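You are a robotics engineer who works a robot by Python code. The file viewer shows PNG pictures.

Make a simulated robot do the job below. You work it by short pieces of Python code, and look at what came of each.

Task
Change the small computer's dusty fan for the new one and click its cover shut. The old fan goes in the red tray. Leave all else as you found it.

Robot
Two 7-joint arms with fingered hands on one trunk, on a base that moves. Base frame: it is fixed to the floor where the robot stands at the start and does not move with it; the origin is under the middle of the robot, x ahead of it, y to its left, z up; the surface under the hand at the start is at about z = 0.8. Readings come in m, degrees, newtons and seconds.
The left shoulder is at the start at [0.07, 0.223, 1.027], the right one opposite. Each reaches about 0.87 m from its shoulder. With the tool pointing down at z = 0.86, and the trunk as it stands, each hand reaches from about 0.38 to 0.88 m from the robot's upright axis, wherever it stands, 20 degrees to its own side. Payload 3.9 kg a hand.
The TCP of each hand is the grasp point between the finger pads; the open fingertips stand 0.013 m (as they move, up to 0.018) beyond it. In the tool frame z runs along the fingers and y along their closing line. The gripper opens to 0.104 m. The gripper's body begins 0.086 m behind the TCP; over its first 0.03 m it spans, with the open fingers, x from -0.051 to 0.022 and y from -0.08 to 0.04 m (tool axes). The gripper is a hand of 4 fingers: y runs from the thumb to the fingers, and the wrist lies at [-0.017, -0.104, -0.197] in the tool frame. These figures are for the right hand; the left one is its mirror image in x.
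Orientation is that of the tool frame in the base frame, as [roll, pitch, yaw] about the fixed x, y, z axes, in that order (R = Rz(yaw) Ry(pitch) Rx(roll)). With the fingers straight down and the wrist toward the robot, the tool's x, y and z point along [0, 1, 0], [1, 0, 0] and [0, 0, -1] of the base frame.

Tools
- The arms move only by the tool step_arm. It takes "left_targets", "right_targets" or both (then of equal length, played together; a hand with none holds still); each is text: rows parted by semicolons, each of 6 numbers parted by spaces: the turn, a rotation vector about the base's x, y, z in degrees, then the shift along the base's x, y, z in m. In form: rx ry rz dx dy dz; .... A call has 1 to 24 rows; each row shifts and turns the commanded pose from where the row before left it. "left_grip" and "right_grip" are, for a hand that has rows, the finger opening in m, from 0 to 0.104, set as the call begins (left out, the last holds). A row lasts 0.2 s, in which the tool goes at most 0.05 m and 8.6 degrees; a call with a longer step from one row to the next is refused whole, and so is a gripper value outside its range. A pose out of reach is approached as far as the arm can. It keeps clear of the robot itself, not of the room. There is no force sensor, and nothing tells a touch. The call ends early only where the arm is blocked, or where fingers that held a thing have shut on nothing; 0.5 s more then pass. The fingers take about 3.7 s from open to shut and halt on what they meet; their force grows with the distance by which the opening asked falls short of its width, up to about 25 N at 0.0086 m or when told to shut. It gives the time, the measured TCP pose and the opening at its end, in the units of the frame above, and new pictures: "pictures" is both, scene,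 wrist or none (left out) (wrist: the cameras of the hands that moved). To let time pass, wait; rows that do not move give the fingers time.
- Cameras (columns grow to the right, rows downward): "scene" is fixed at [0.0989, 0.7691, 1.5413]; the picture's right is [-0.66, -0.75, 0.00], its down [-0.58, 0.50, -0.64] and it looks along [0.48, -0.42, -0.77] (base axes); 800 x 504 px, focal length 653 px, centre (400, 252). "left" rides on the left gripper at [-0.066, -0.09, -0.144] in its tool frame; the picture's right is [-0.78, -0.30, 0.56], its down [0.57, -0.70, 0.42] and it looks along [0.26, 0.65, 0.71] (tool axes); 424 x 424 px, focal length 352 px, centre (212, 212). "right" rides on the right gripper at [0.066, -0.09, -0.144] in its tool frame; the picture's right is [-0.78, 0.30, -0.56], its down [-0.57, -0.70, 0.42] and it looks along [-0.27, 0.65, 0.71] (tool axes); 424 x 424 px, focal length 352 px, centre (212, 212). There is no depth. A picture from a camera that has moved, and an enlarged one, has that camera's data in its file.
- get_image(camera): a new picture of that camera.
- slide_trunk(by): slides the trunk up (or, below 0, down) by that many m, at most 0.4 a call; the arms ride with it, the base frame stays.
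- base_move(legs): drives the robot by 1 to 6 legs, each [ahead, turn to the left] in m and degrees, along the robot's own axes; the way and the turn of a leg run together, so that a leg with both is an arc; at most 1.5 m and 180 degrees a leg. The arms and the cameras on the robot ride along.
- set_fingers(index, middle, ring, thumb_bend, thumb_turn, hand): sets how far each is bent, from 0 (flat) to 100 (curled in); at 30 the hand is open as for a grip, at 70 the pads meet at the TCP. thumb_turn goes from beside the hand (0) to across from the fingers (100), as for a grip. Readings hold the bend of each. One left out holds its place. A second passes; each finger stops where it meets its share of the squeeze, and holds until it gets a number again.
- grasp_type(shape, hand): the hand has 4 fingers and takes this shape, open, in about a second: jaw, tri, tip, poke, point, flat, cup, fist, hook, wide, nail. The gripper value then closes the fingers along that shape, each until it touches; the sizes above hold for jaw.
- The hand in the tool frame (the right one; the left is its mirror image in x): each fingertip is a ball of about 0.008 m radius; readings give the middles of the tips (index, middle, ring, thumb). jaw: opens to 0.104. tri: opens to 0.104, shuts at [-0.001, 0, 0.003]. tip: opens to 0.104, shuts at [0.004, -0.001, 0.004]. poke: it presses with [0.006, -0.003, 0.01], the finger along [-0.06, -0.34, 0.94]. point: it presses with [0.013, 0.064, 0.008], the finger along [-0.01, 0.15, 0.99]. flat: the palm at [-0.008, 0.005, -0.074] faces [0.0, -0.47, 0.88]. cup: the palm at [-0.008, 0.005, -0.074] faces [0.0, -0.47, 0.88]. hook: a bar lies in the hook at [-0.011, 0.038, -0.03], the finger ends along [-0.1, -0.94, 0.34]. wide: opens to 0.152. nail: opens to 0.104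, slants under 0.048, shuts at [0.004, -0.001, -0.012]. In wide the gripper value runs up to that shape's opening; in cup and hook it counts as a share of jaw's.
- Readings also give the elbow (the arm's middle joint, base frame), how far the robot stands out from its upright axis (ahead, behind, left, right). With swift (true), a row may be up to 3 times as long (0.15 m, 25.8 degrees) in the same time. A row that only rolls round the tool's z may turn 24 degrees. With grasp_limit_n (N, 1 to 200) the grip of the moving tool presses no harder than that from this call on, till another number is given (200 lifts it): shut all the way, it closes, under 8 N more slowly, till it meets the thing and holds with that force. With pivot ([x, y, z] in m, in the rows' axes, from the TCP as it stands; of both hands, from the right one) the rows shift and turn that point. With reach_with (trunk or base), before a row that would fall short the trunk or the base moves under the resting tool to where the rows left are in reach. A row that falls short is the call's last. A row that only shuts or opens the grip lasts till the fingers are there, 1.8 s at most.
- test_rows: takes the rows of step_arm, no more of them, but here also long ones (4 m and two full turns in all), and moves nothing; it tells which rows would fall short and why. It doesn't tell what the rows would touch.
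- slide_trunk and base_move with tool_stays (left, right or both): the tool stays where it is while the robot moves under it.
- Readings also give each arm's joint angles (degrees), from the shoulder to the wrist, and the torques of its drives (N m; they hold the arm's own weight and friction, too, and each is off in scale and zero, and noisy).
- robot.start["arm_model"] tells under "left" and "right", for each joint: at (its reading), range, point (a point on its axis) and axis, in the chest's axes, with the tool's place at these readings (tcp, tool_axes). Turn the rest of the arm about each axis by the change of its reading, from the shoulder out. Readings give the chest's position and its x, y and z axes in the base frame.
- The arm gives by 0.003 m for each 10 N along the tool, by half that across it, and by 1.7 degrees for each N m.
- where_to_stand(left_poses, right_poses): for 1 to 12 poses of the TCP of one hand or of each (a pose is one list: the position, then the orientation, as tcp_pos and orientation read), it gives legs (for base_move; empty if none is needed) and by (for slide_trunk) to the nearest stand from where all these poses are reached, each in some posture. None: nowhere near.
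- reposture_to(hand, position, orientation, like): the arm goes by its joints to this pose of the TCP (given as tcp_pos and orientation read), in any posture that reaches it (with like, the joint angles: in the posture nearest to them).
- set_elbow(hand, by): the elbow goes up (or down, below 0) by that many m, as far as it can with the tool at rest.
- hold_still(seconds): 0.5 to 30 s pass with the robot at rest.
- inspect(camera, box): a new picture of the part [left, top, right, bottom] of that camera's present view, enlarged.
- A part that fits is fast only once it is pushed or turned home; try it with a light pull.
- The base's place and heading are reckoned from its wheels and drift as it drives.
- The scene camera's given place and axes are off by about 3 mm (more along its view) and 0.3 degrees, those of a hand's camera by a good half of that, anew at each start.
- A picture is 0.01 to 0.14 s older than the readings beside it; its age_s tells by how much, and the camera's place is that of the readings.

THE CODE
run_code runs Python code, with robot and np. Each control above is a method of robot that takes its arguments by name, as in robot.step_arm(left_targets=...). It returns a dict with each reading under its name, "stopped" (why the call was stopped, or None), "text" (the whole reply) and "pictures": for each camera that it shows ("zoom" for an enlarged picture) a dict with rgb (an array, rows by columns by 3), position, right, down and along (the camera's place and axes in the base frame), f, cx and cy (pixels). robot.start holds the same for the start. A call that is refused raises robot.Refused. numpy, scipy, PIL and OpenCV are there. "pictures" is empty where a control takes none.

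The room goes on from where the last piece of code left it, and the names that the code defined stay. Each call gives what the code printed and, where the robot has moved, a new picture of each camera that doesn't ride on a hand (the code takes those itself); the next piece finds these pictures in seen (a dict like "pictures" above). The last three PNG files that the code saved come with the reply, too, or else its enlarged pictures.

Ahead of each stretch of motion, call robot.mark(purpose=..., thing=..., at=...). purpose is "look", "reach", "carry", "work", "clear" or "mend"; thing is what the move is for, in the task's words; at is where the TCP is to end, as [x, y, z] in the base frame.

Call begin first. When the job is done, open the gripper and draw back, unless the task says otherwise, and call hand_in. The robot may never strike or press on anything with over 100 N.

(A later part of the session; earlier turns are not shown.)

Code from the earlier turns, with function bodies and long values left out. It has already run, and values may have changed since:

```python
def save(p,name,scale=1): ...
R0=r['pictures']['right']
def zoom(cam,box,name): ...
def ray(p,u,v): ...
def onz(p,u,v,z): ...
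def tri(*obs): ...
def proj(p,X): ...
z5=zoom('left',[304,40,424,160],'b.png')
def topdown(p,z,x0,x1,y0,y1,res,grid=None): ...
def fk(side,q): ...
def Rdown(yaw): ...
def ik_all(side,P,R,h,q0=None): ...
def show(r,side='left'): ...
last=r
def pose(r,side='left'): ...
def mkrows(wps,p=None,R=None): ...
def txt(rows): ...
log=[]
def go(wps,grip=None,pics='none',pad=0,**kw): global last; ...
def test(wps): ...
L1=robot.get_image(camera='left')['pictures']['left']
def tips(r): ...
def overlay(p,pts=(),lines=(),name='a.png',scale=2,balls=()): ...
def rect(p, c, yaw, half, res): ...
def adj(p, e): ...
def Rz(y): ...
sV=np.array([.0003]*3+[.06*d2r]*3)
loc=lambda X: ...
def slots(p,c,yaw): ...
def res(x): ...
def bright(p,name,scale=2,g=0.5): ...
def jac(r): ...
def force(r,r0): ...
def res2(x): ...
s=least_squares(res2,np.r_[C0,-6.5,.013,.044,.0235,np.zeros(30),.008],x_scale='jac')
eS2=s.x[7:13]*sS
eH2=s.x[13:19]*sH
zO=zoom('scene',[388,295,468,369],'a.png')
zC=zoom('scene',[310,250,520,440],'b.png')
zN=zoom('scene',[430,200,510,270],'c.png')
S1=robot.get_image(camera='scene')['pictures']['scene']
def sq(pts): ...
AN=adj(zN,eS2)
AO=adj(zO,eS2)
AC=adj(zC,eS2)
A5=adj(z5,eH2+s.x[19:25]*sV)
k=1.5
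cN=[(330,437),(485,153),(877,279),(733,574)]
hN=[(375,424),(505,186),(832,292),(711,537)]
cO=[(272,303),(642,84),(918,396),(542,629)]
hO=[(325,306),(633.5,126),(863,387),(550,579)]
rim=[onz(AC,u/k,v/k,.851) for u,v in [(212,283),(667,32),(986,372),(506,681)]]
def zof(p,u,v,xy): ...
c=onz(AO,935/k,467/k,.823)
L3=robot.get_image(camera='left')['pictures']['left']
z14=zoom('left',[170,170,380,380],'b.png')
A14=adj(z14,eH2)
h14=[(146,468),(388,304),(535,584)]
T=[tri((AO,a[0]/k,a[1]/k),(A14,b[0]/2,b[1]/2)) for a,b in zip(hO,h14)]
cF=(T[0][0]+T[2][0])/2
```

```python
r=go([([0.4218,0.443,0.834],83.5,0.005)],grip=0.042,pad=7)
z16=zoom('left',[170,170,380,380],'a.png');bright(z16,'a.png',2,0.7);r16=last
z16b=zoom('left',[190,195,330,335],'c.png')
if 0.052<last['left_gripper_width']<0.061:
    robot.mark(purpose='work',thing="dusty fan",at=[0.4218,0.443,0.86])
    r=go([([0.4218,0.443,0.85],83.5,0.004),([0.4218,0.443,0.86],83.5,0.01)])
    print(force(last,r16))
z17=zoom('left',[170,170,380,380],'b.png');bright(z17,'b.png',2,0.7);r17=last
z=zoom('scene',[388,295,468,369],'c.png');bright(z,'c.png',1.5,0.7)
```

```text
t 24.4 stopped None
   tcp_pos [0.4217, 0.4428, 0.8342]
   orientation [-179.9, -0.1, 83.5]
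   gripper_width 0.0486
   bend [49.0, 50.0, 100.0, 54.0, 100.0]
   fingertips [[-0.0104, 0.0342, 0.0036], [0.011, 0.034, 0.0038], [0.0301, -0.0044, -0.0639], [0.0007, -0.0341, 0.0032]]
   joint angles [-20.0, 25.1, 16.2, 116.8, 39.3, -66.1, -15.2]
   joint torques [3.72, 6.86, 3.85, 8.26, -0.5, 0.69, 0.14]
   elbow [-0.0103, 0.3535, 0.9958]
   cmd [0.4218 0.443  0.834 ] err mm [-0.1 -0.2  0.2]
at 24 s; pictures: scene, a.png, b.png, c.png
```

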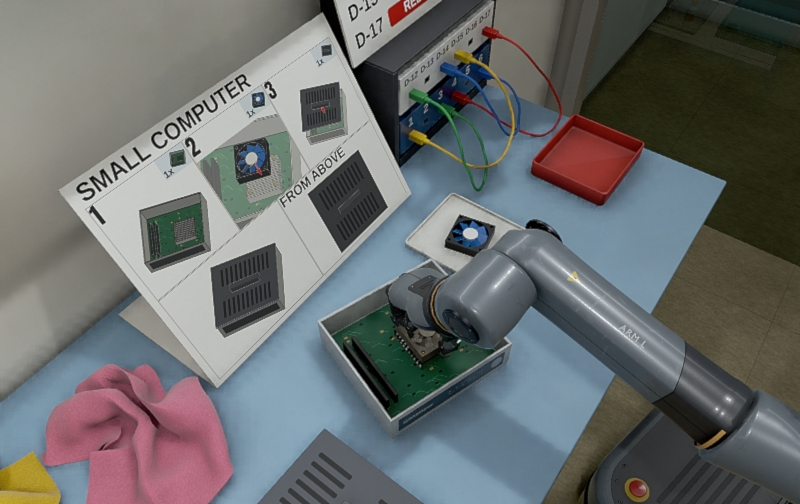

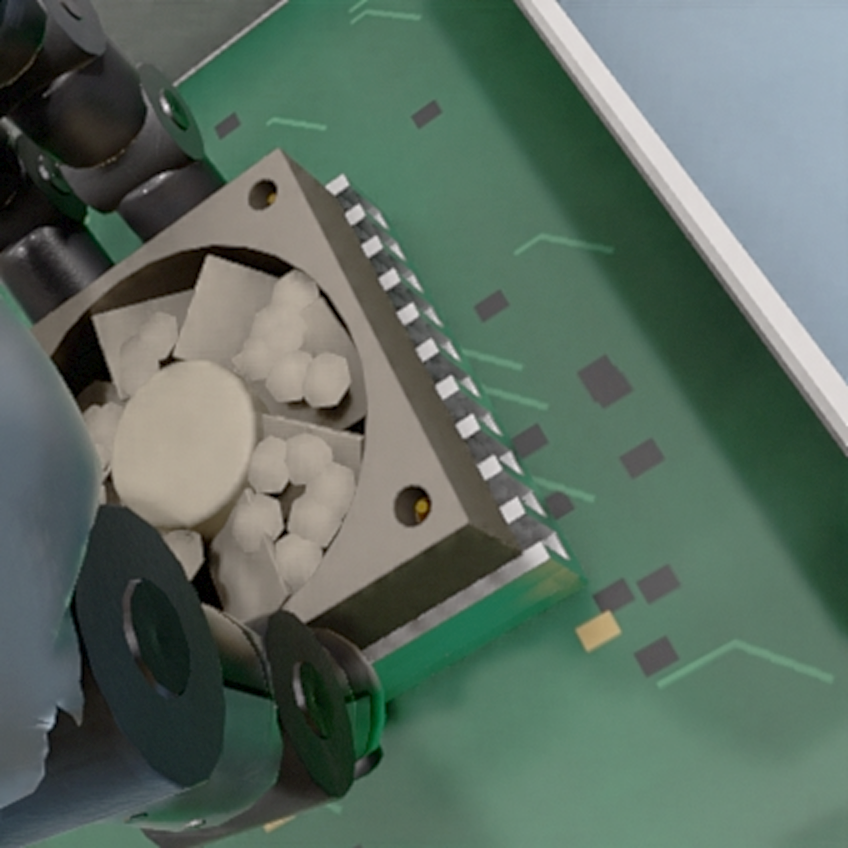

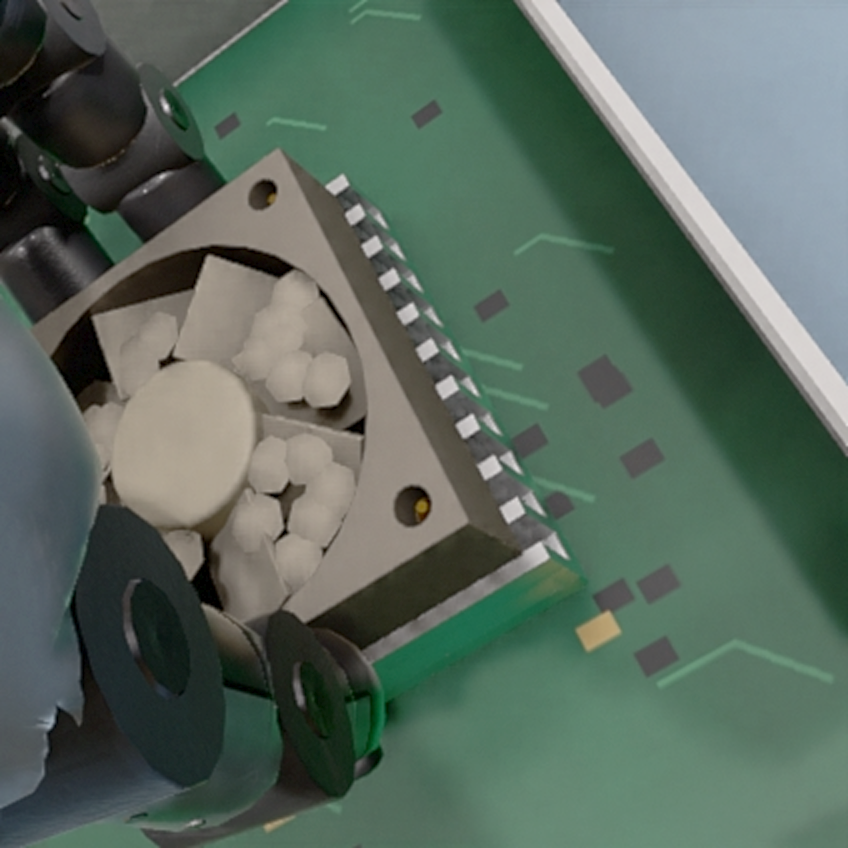

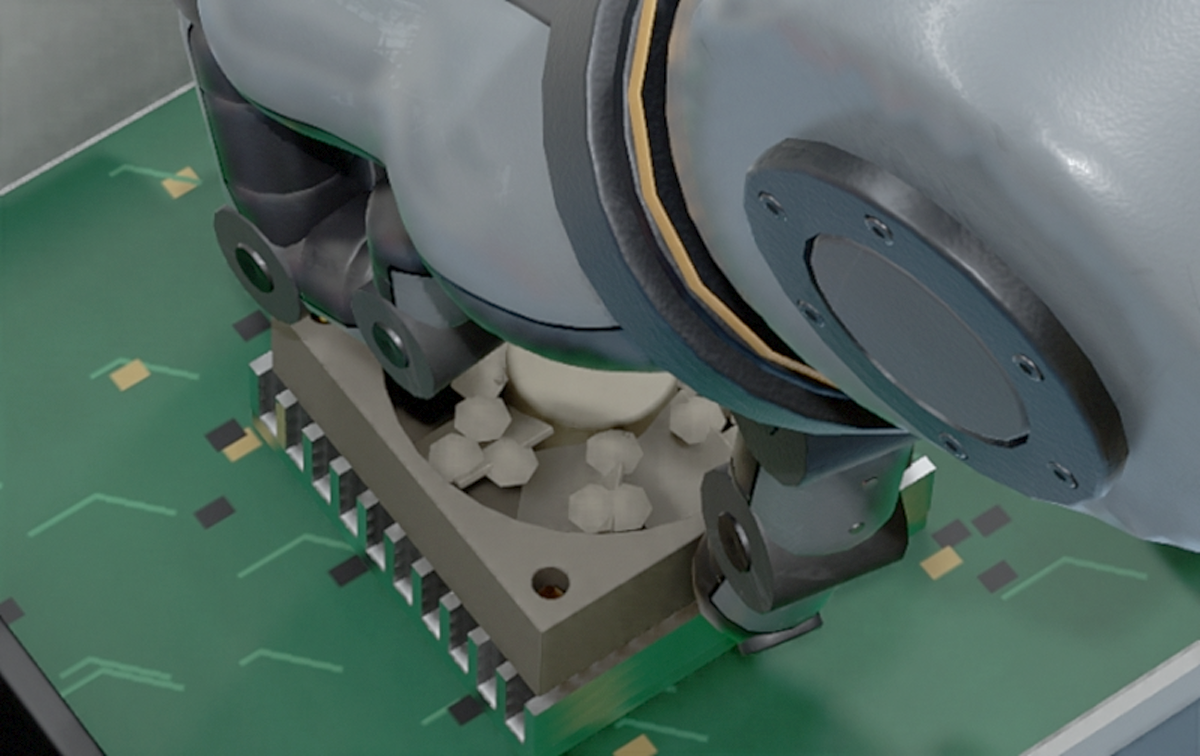

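```python
robot.mark(purpose='work',thing="dusty fan",at=[0.4218,0.443,0.86])
r=go([([0.4218,0.443,0.85],83.5,0.004),([0.4218,0.443,0.86],83.5,0.01)])
print(force(last,r16))
z17=zoom('left',[170,170,380,380],'b.png');bright(z17,'b.png',2,0.7);r17=last
z17s=zoom('scene',[388,295,468,369],'c.png');bright(z17s,'c.png',1.5,0.7)
```

```text
t 25.8 stopped None
   tcp_pos [0.423, 0.4426, 0.8608]
   orientation [-180.0, -0.1, 83.5]
   gripper_width 0.0487
   bend [50.0, 50.0, 100.0, 54.0, 100.0]
   fingertips [[-0.0104, 0.0342, 0.0036], [0.011, 0.034, 0.0038], [0.0294, -0.0051, -0.0649], [0.0007, -0.0341, 0.0032]]
   joint angles [-19.8, 26.5, 17.7, 120.0, 40.4, -69.5, -13.2]
   joint torques [4.36, 7.05, 4.22, 8.07, -0.47, 0.74, 0.2]
   elbow [-0.0059, 0.3584, 1.0031]
   cmd [0.4218 0.443  0.86  ] err mm [ 1.2 -0.4  0.8]
(array([-0.2,  0.1, -0.5]), array([ 0.4 ,  0.12,  0.29, -0.4 ,  0.02, -0.03,  0.05]))
at 26 s; pictures: scene, b.png, c.png
```

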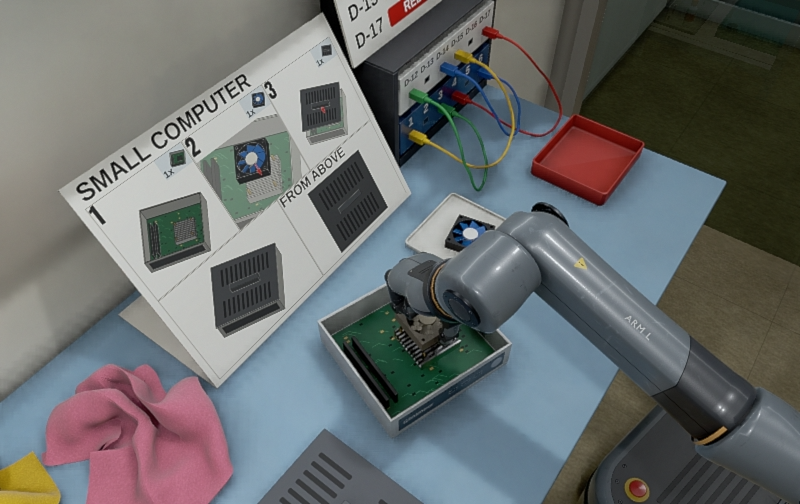

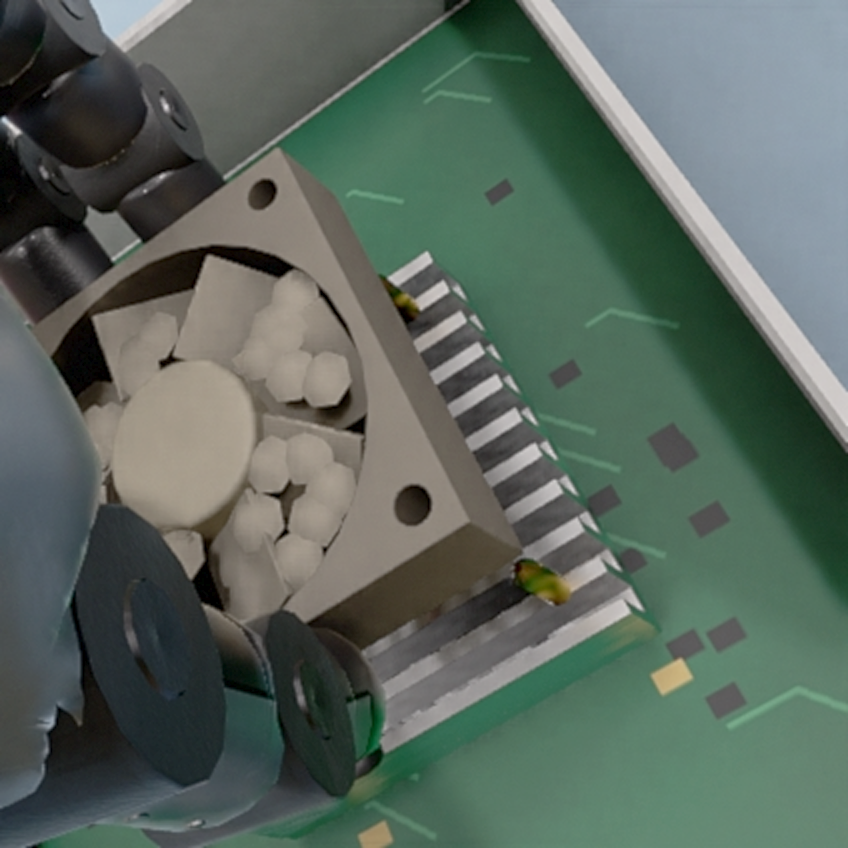

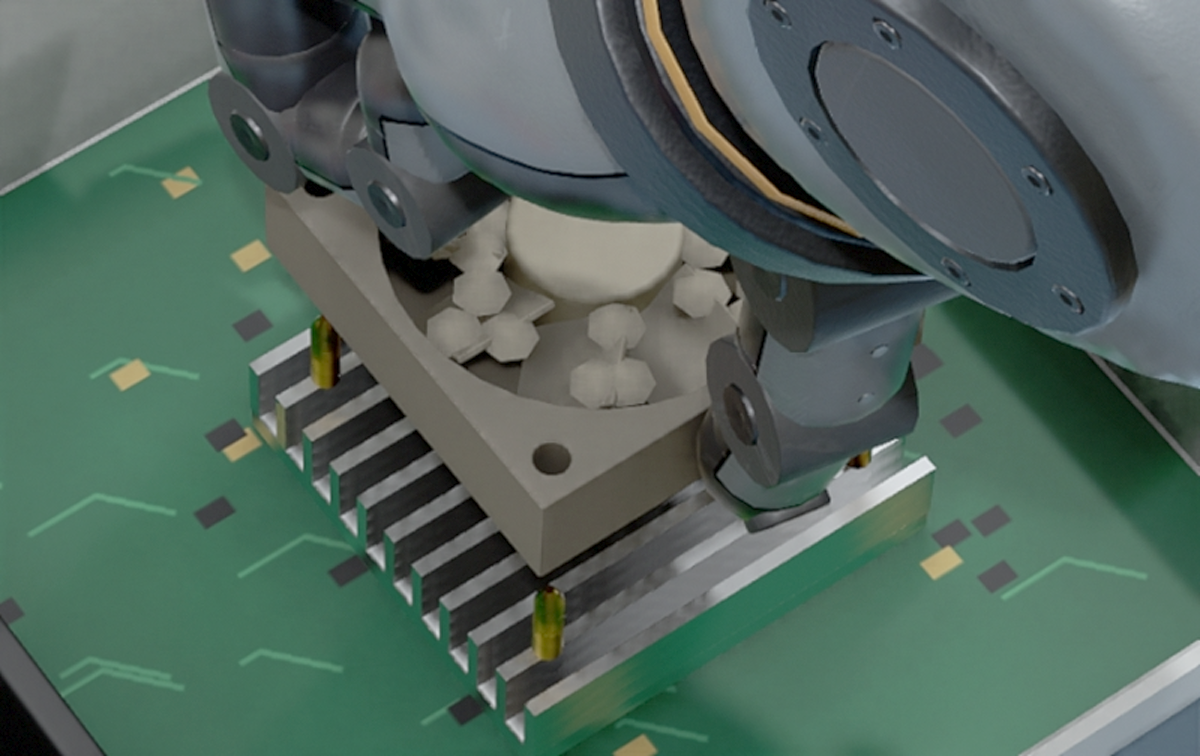

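```python
zR=zoom('scene',[520,105,655,212],'c.png');bright(zR,'c.png',1.5,0.7)
red=[onz(adj(S1,eS2),*uv,.8345) for uv in [(532,161),(575,114),(645,142),(606,193)]];print(sq(red))
w=[([0.423,0.44,0.887],83.5,0.027),([0.432,0.40,0.895],82,0.042),([0.493,0.05,0.885],68,0.046),([0.5,0.012,0.862],66,0.024)]
rr=robot.test_rows(left_targets=txt(mkrows(w+[([0.5,0.012,0.816],66)])[0]));print(rr['text'])
if 'every row is in reach' in rr['text']:
    robot.mark(purpose='carry',thing="dusty fan",at=[0.5,0.012,0.817])
    r=go(w)
    L4=robot.get_image(camera='left')['pictures']['left']; save(L4,'a.png',2)
    zPins=zoom('scene',[388,295,468,369],'b.png');bright(zPins,'b.png',1.5,0.7)
```

```text
(array([0.4999, 0.0118, 0.8345]), np.float64(0.1263), np.float64(0.1473), np.float64(13.68), np.float64(11.95))
every row is in reach
left fingertips at the last pose, as now bent (base frame): [[0.527, -0.012, 0.814], [0.535, 0.007, 0.814], [0.508, 0.041, 0.883], [0.469, 0.025, 0.815]]
t 29.0 stopped None
   tcp_pos [0.4987, 0.0106, 0.8642]
   orientation [-179.9, -0.1, 65.8]
   gripper_width 0.0487
   bend [50.0, 50.0, 100.0, 54.0, 100.0]
   fingertips [[-0.0104, 0.0342, 0.0036], [0.011, 0.034, 0.0038], [0.0294, -0.0051, -0.0649], [0.0007, -0.0341, 0.0032]]
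   joint angles [8.6, 12.1, -40.4, 110.6, 1.1, -74.1, 22.8]
   joint torques [8.42, -2.8, 2.13, 9.42, -0.91, 0.85, 0.14]
   elbow [0.1391, 0.2636, 0.9665]
   cmd [0.5   0.012 0.862] err mm [-1.3 -1.4  2.2]
at 29 s; pictures: scene, c.png, a.png, b.png
```

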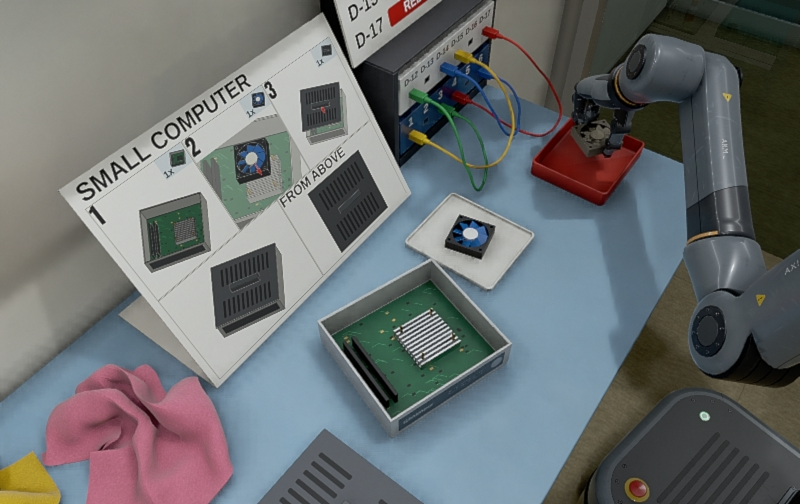

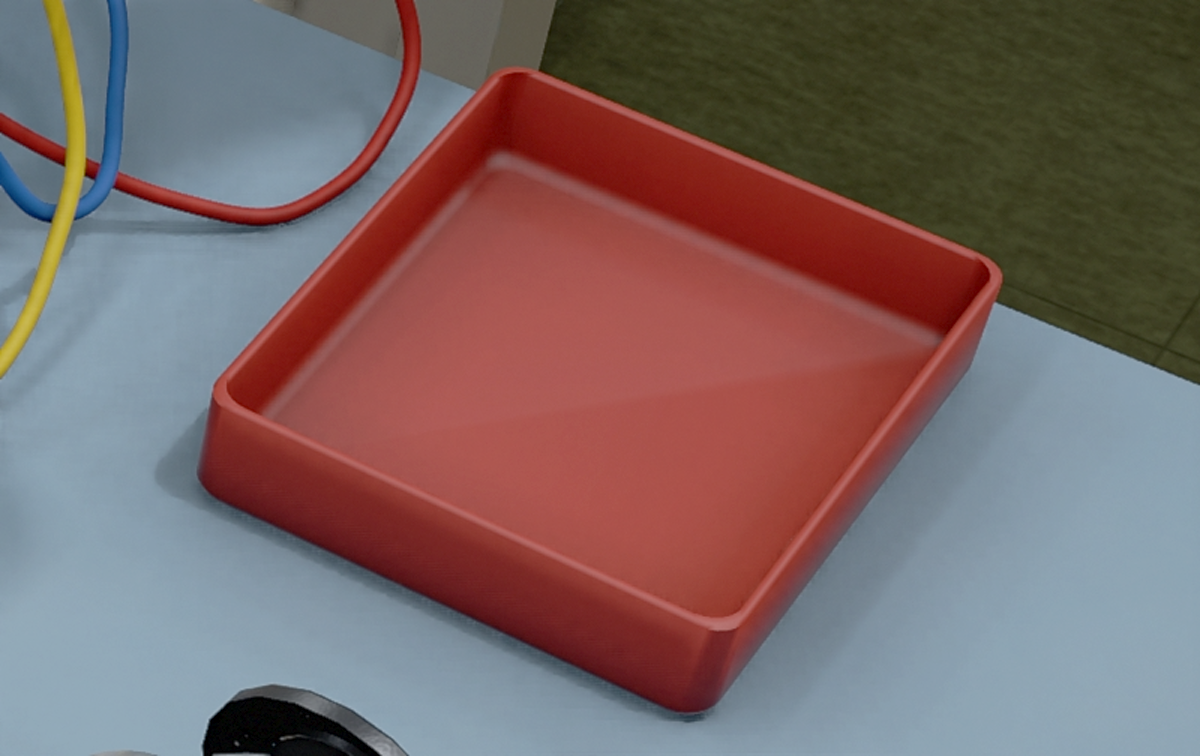

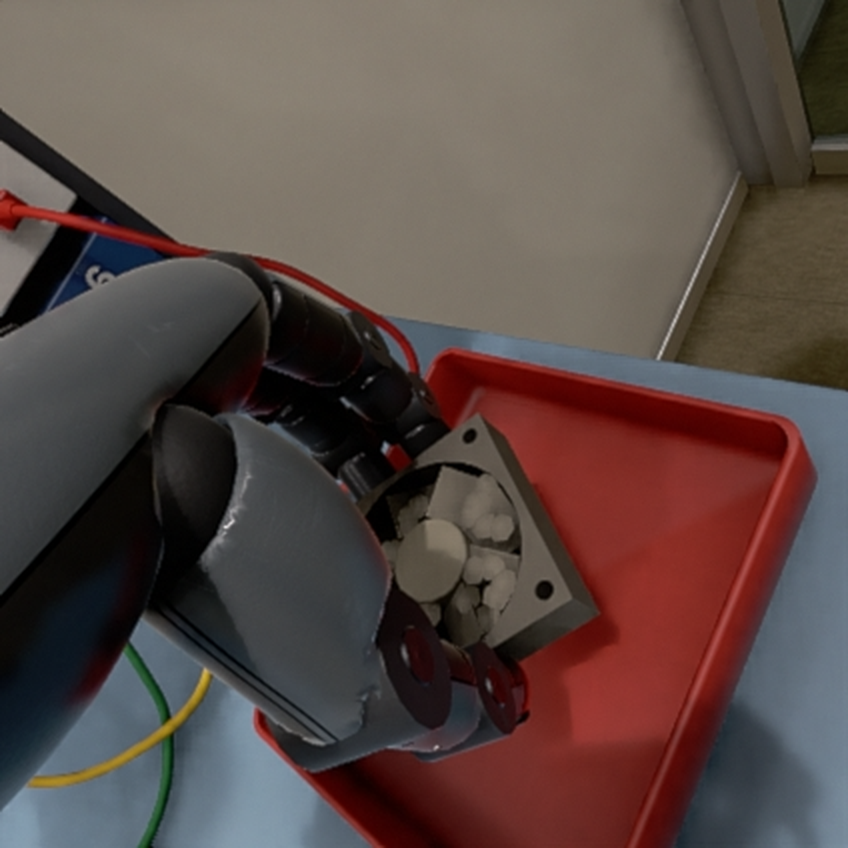

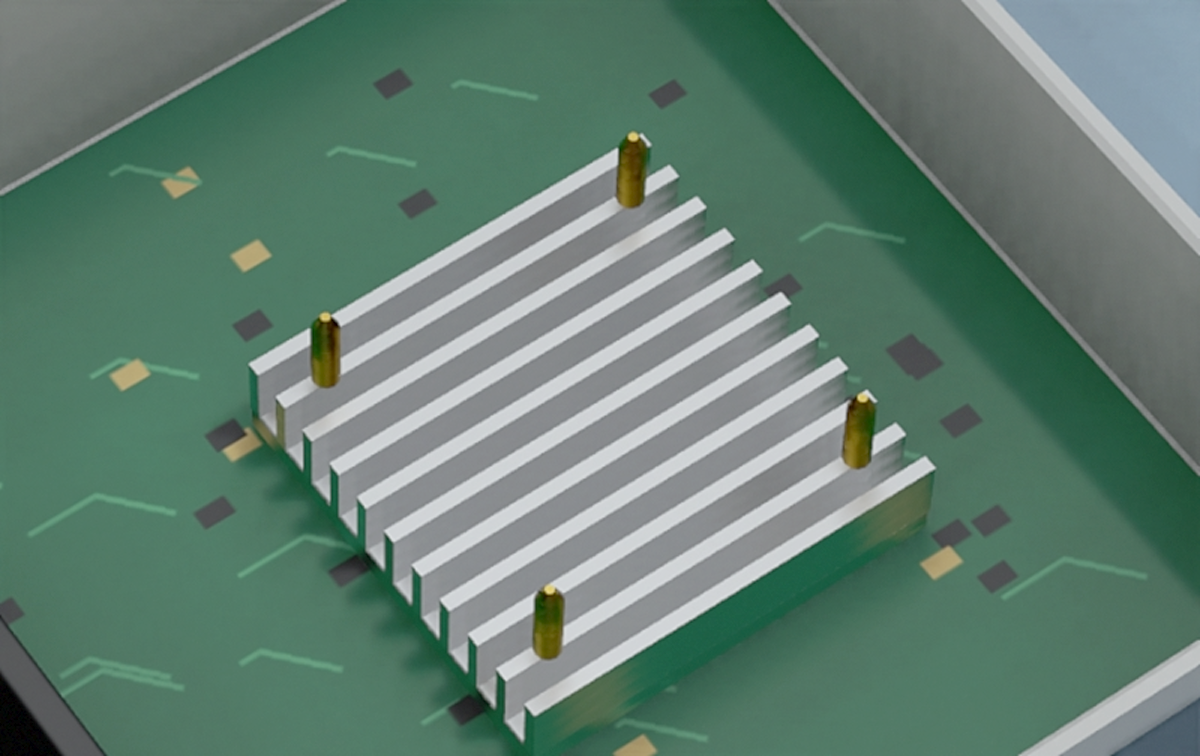

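```python
AR=adj(zR,eS2);A4_=adj(L4,eH2)
T=[tri((AR,a[0]/k,a[1]/k),(A4_,b[0]/2,b[1]/2)) for a,b in [((512,70),(446,352)),((995,270),(792,423)),((218,390),(257,722))]]
for t in T: print(t)
cR=(T[1][0]+T[2][0])/2;print(cR)
if np.linalg.norm(cR[:2]-[.5,.012])<0.015:
    r=go([([cR[0],cR[1],0.826],66,0.018),([cR[0],cR[1],0.815],66,0.004)])
    print(force(last,log[-2][1]))
    z=zoom('left',[170,170,424,424],'a.png');bright(z,'a.png',2,0.7)
    z=zoom('scene',[520,105,655,212],'b.png');bright(z,'b.png',1.5,0.7)
```

```text
(array([ 0.5756, -0.0457,  0.8323]), [0.0005948616797540219, 0.0005948616797539537])
(array([ 0.4553, -0.072 ,  0.8333]), [0.0008772949085678309, 0.000877294908567841])
(array([0.5454, 0.0952, 0.8327]), [0.0012912402312710942, 0.0012912402312711666])
[0.5004 0.0116 0.833 ]
t 30.7 stopped None
   tcp_pos [0.4989, 0.012, 0.8165]
   orientation [-180.0, -0.1, 65.8]
   gripper_width 0.0487
   bend [50.0, 50.0, 100.0, 54.0, 100.0]
   fingertips [[-0.0104, 0.0342, 0.0036], [0.011, 0.034, 0.0038], [0.0294, -0.0051, -0.0649], [0.0007, -0.0341, 0.0032]]
   joint angles [6.8, 12.3, -41.6, 104.3, -0.4, -66.4, 23.5]
   joint torques [8.6, -3.38, 1.56, 8.84, -1.04, 0.87, 0.24]
   elbow [0.1276, 0.2656, 0.9616]
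   cmd [0.5004 0.0116 0.815 ] err mm [-1.5  0.4  1.5]
(array([-0.6,  0.1,  0.3]), array([ 0.09, -0.6 , -0.65, -0.49, -0.1 , -0.04,  0.1 ]))
at 31 s; pictures: scene, a.png, b.png
```

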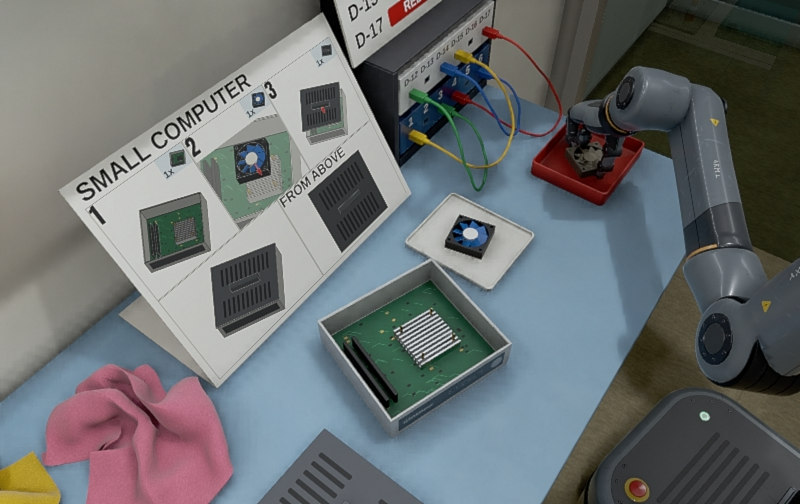

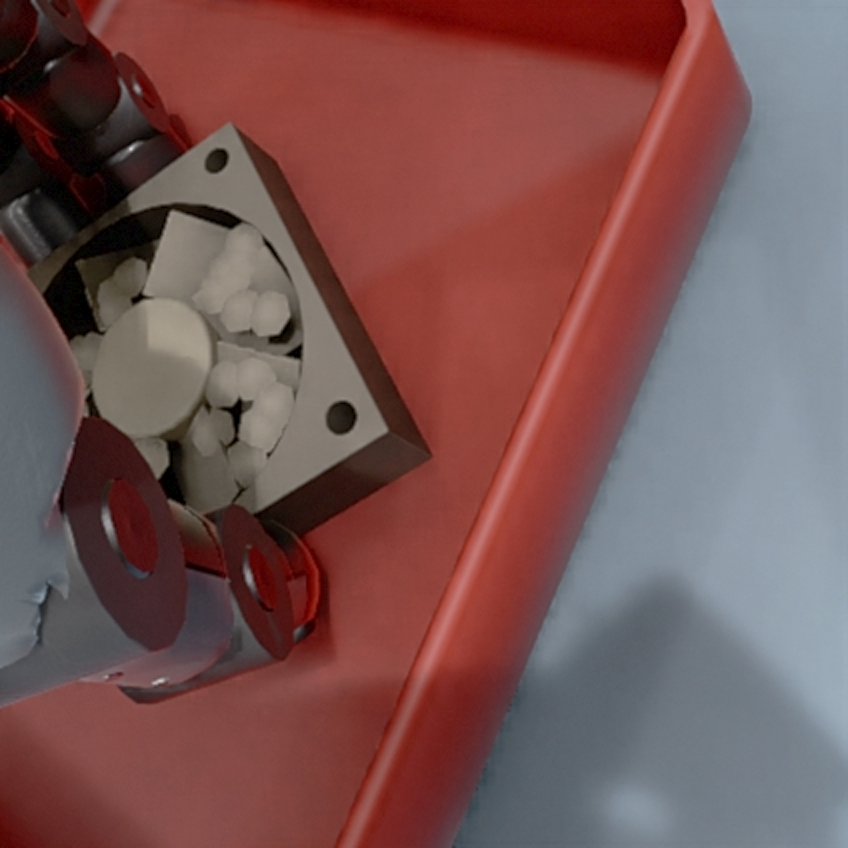

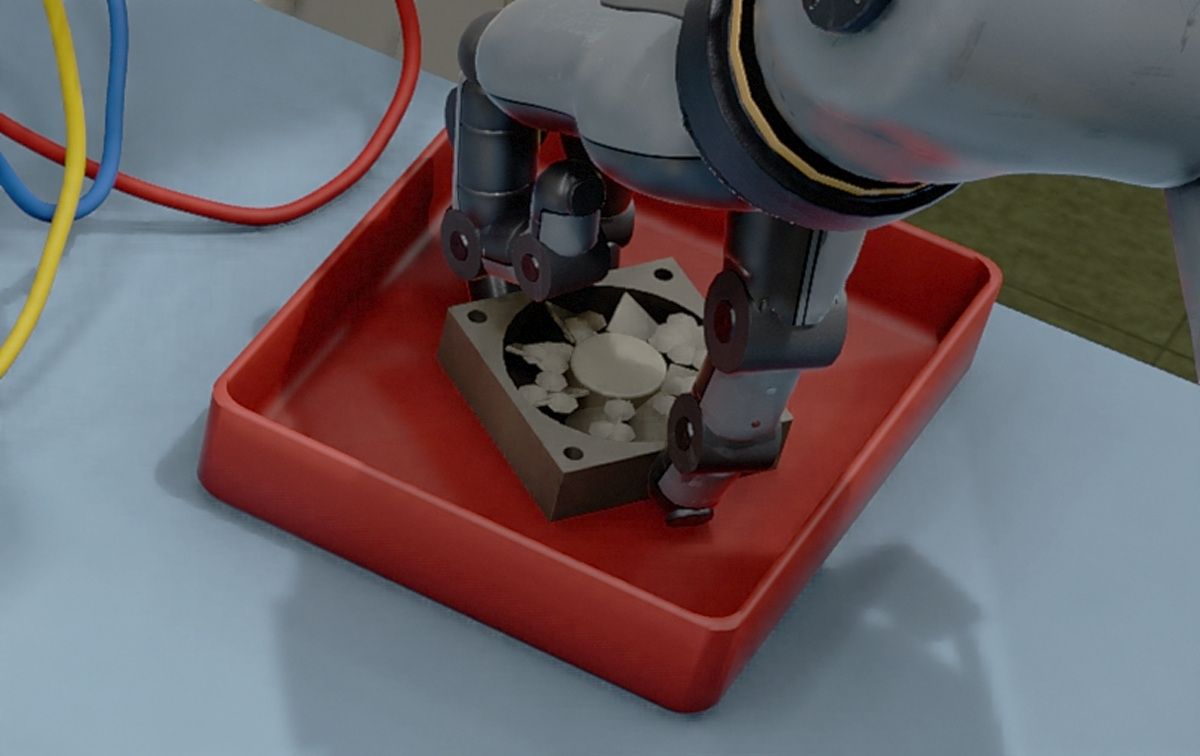

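```python
robot.mark(purpose='clear',thing="dusty fan",at=[0.5,0.012,0.86])
r=go([([cR[0],cR[1],0.8138],66,0.004)],grip=0.069,pad=4)
z=zoom('scene',[520,105,655,212],'c.png');bright(z,'c.png',1,0.7)
if last['left_gripper_width']>0.065:
    robot.mark(purpose='reach',thing="new fan",at=[0.5106,0.2723,0.818])
    r=go([([cR[0],cR[1],0.856],66,0.022),([0.498,0.05,0.878],72,0.045),([0.506,0.24,0.872],110,0.04),([0.511,0.2723,0.85],114.2,0.022)])
    L5=robot.get_image(camera='left')['pictures']['left']
    z18=zoom('left',[170,170,380,380],'a.png');bright(z18,'a.png',2,0.6);r18=last
```

```text
t 32.2 stopped None
   tcp_pos [0.4997, 0.0106, 0.8158]
   orientation [179.8, -0.2, 66.1]
   gripper_width 0.071
   bend [43.0, 39.0, 96.0, 44.0, 99.0]
   fingertips [[-0.0108, 0.0423, 0.0034], [0.0111, 0.048, 0.0029], [0.0298, -0.0069, -0.0554], [0.0001, -0.0438, 0.0026]]
   joint angles [6.7, 12.3, -41.6, 104.2, -0.6, -66.0, 23.5]
   joint torques [7.57, -2.66, 1.28, 8.11, -0.77, 0.61, 0.18]
   elbow [0.1276, 0.2656, 0.9616]
   cmd [0.5004 0.0116 0.8138] err mm [-0.7 -1.   2. ]
t 34.8 stopped None
   tcp_pos [0.5123, 0.2717, 0.8525]
   orientation [-180.0, -0.2, 114.3]
   gripper_width 0.0684
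   bend [43.0, 43.0, 95.0, 44.0, 99.0]
   fingertips [[-0.0108, 0.0423, 0.0034], [0.0113, 0.0419, 0.0042], [0.0301, -0.0071, -0.0535], [0.0001, -0.0438, 0.0026]]
   joint angles [-4.0, 15.6, -15.3, 113.1, -10.8, -77.3, 43.1]
   joint torques [7.0, 0.7, 1.4, 8.72, -1.17, 0.71, 0.19]
   elbow [0.0768, 0.2949, 0.9645]
   cmd [0.511  0.2723 0.85  ] err mm [ 1.3 -0.6  2.5]
at 35 s; pictures: scene, c.png, a.png
```

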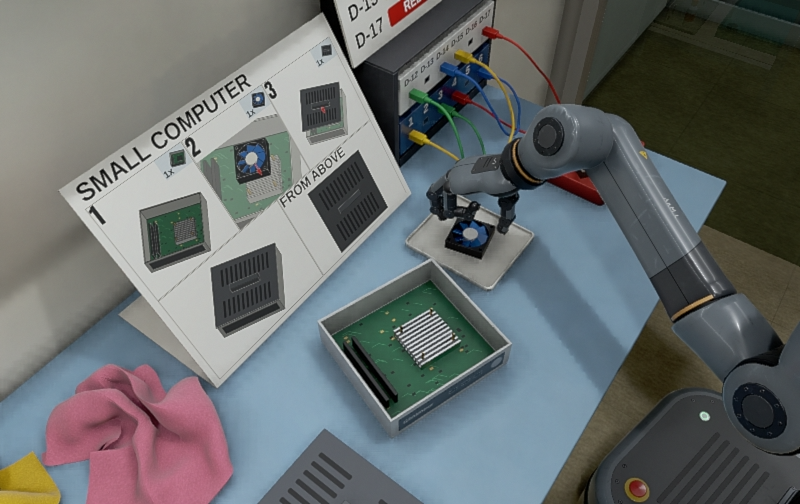

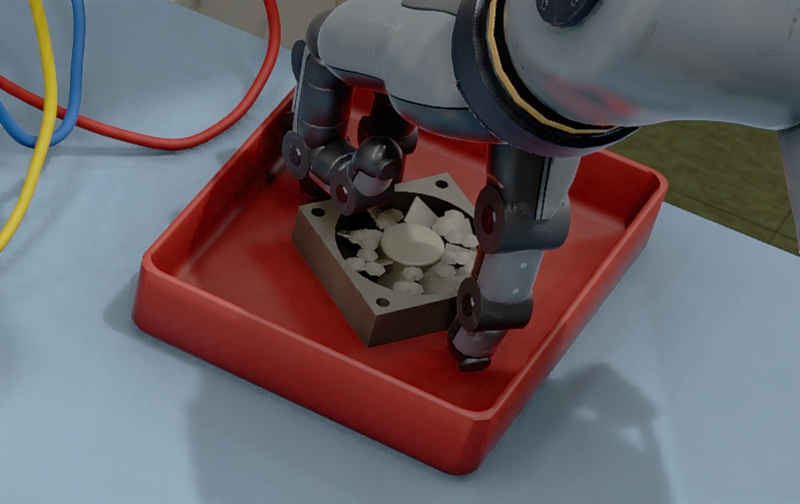

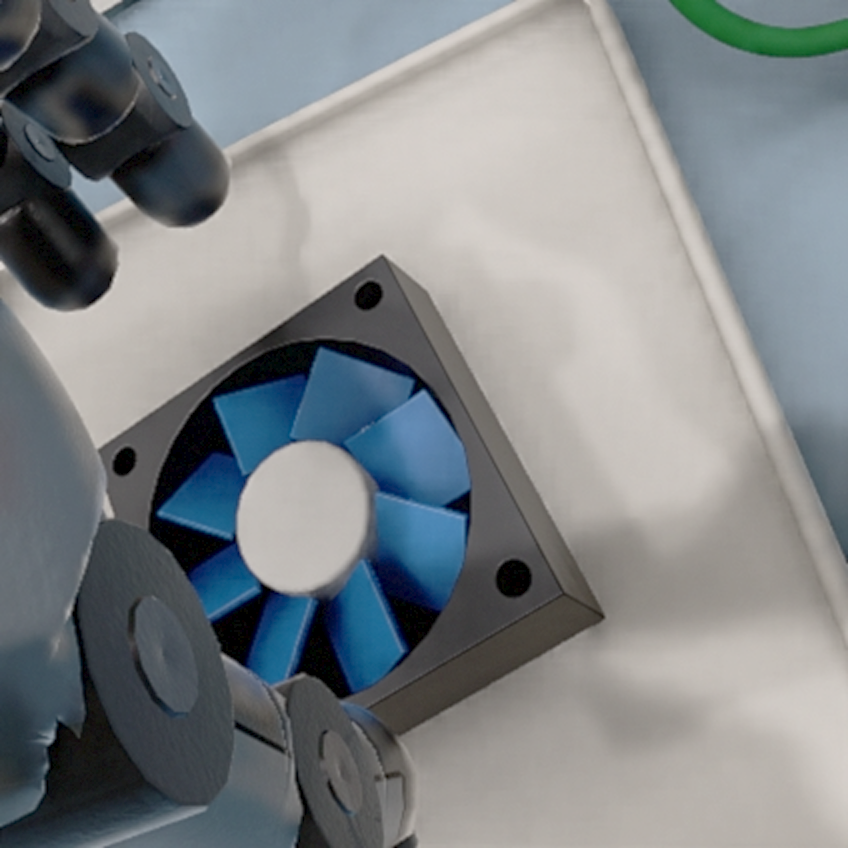

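```python
A18=adj(z18,eH2)
T=[tri((AN,a[0]/k,a[1]/k),(A18,b[0]/2,b[1]/2)) for a,b in zip([hN[0],hN[1],hN[2]],[(124.5,460.5),(369,295),(514,578)])]
for t in T: print(t)
cNw=(T[0][0]+T[2][0])/2;print(cNw,[onz(A18,u/2,v/2,.82) for u,v in [(124.5,460.5),(369,295),(514,578)]])
if np.linalg.norm(cNw-[.5106,.2723,.82])<0.003:
    r=go([([cNw[0],cNw[1],0.828],114.2,0.012),([cNw[0],cNw[1],cNw[2]-0.0018],114.2,0.005)])
    z19=zoom('left',[170,170,380,380],'a.png');bright(z19,'a.png',2,0.6);r19=last
```

```text
(array([0.5223, 0.3049, 0.8206]), [0.00018132982906469373, 0.00018132982906469232])
(array([0.5421, 0.2607, 0.8206]), [0.00013976319738572305, 0.00013976319738571633])
(array([0.498 , 0.2408, 0.8207]), [0.00013235440399474318, 0.00013235440399476302])
[0.5101 0.2728 0.8207] [array([0.5224, 0.3053, 0.82  ]), array([0.5422, 0.2609, 0.82  ]), array([0.498, 0.241, 0.82 ])]
t 35.9 stopped None
   tcp_pos [0.5094, 0.2716, 0.8207]
   orientation [-180.0, -0.3, 114.3]
   gripper_width 0.0684
   bend [43.0, 43.0, 95.0, 44.0, 99.0]
   fingertips [[-0.0108, 0.0423, 0.0034], [0.0113, 0.0419, 0.0042], [0.0301, -0.0071, -0.0535], [0.0001, -0.0438, 0.0026]]
   joint angles [-5.6, 15.2, -16.1, 109.2, -12.2, -72.2, 44.5]
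   joint torques [6.99, 0.66, 1.69, 8.91, -1.13, 0.7, 0.22]
   elbow [0.0677, 0.2916, 0.9611]
   cmd [0.5101 0.2728 0.8189] err mm [-0.7 -1.2  1.8]
at 36 s; pictures: scene, a.png
```

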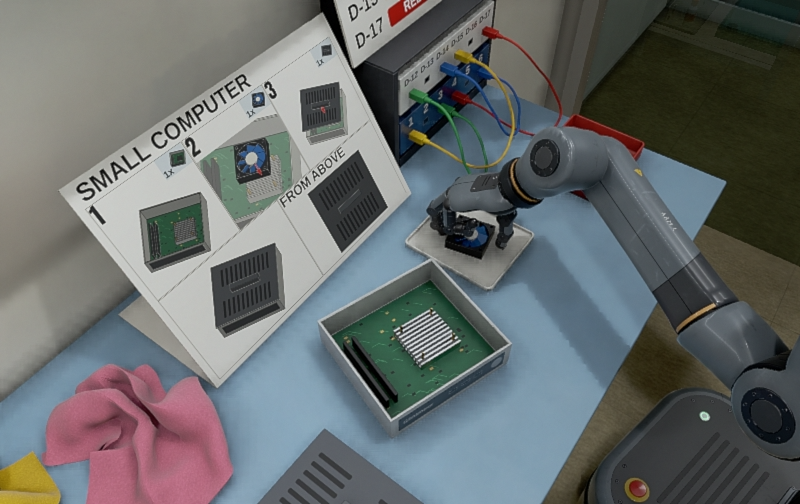

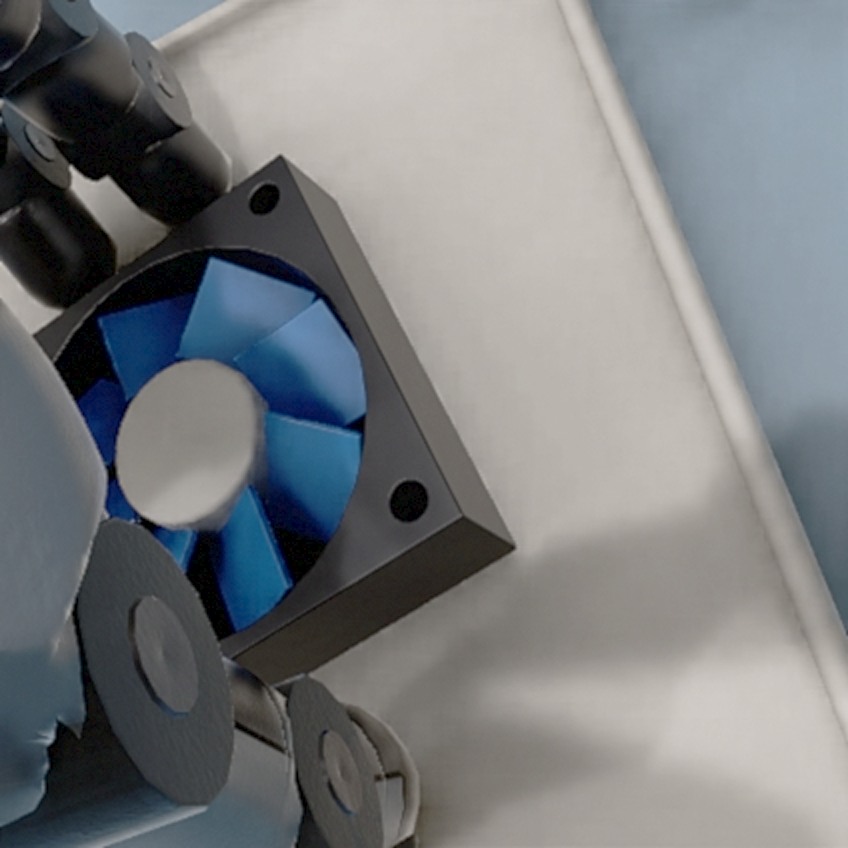

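```python
r=go([([cNw[0]+0.0003,cNw[1]+0.0004,0.8188],114.2,0.005)],grip=0.042,pad=6)
z20=zoom('left',[170,170,380,380],'a.png');bright(z20,'a.png',2,0.6);r20=last
z=zoom('scene',[430,200,510,270],'c.png');bright(z,'c.png',1.5,0.7)
```

```text
t 38.1 stopped None
   tcp_pos [0.5095, 0.2717, 0.8206]
   orientation [-180.0, -0.2, 114.3]
   gripper_width 0.0491
   bend [49.0, 50.0, 100.0, 55.0, 100.0]
   fingertips [[-0.0093, 0.0335, 0.0033], [0.0119, 0.0342, 0.0046], [0.03, -0.0051, -0.0636], [-0.0003, -0.0345, 0.0034]]
   joint angles [-5.6, 15.2, -16.1, 109.2, -12.2, -72.2, 44.5]
   joint torques [6.66, 0.91, 1.62, 9.31, -1.1, 0.7, 0.17]
   elbow [0.0673, 0.291, 0.9661]
   cmd [0.5104 0.2732 0.8188] err mm [-0.9 -1.5  1.8]
at 38 s; pictures: scene, a.png, c.png
```

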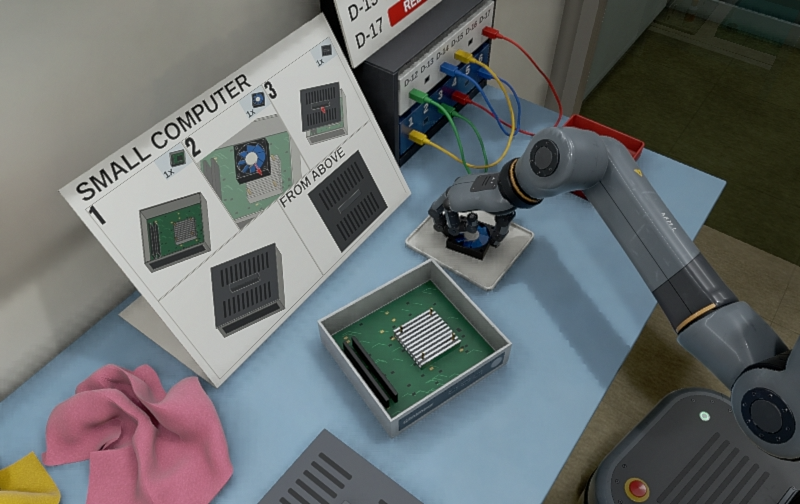

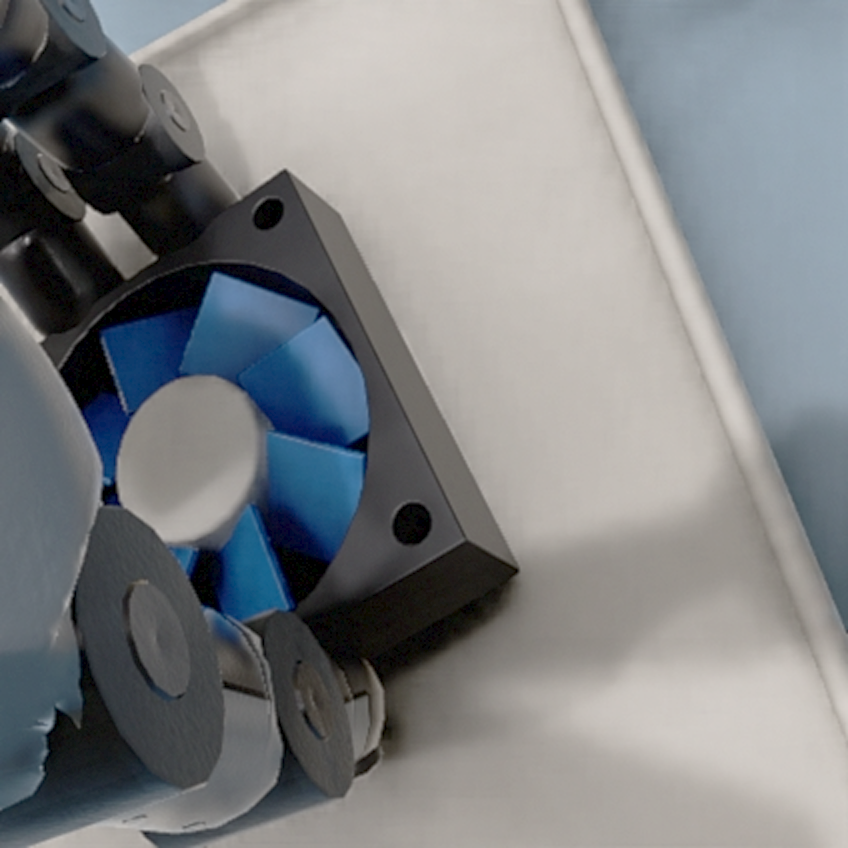

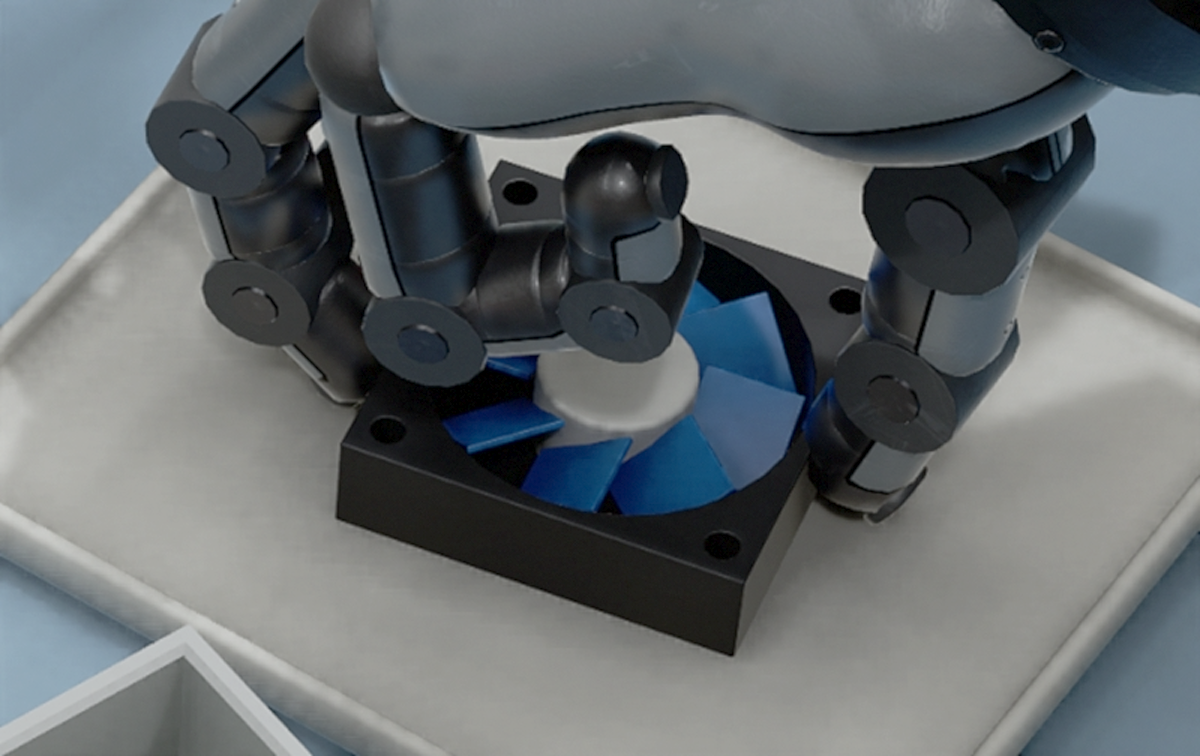

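```python
robot.mark(purpose='carry',thing="new fan",at=[0.4226,0.4422,0.837])
r=go([([0.5104,0.2732,0.83],114.2,0.012),([0.505,0.28,0.87],111,0.022),([0.49,0.315,0.892],104,0.045),([0.43,0.425,0.888],85,0.035),([0.4228,0.4424,0.872],83.5,0.026),([0.4228,0.4424,0.855],83.5,0.009)])
z21=zoom('left',[170,170,380,380],'a.png');bright(z21,'a.png',2,0.6);r21=last
z21s=zoom('scene',[388,295,468,369],'c.png');bright(z21s,'c.png',1.5,0.6)
```

```text
t 40.8 stopped None
   tcp_pos [0.4225, 0.4416, 0.8558]
   orientation [-179.7, 0.0, 83.7]
   gripper_width 0.0491
   bend [49.0, 50.0, 100.0, 55.0, 100.0]
   fingertips [[-0.0093, 0.0335, 0.0033], [0.0119, 0.0342, 0.0046], [0.03, -0.0051, -0.0636], [-0.0003, -0.0345, 0.0034]]
   joint angles [-23.3, 34.9, 13.5, 119.6, 43.1, -62.6, -6.7]
   joint torques [3.71, 6.63, 5.33, 8.2, -0.75, 0.86, 0.23]
   elbow [-0.0206, 0.3901, 1.0299]
   cmd [0.4228 0.4424 0.855 ] err mm [-0.3 -0.8  0.8]
at 41 s; pictures: scene, a.png, c.png
```

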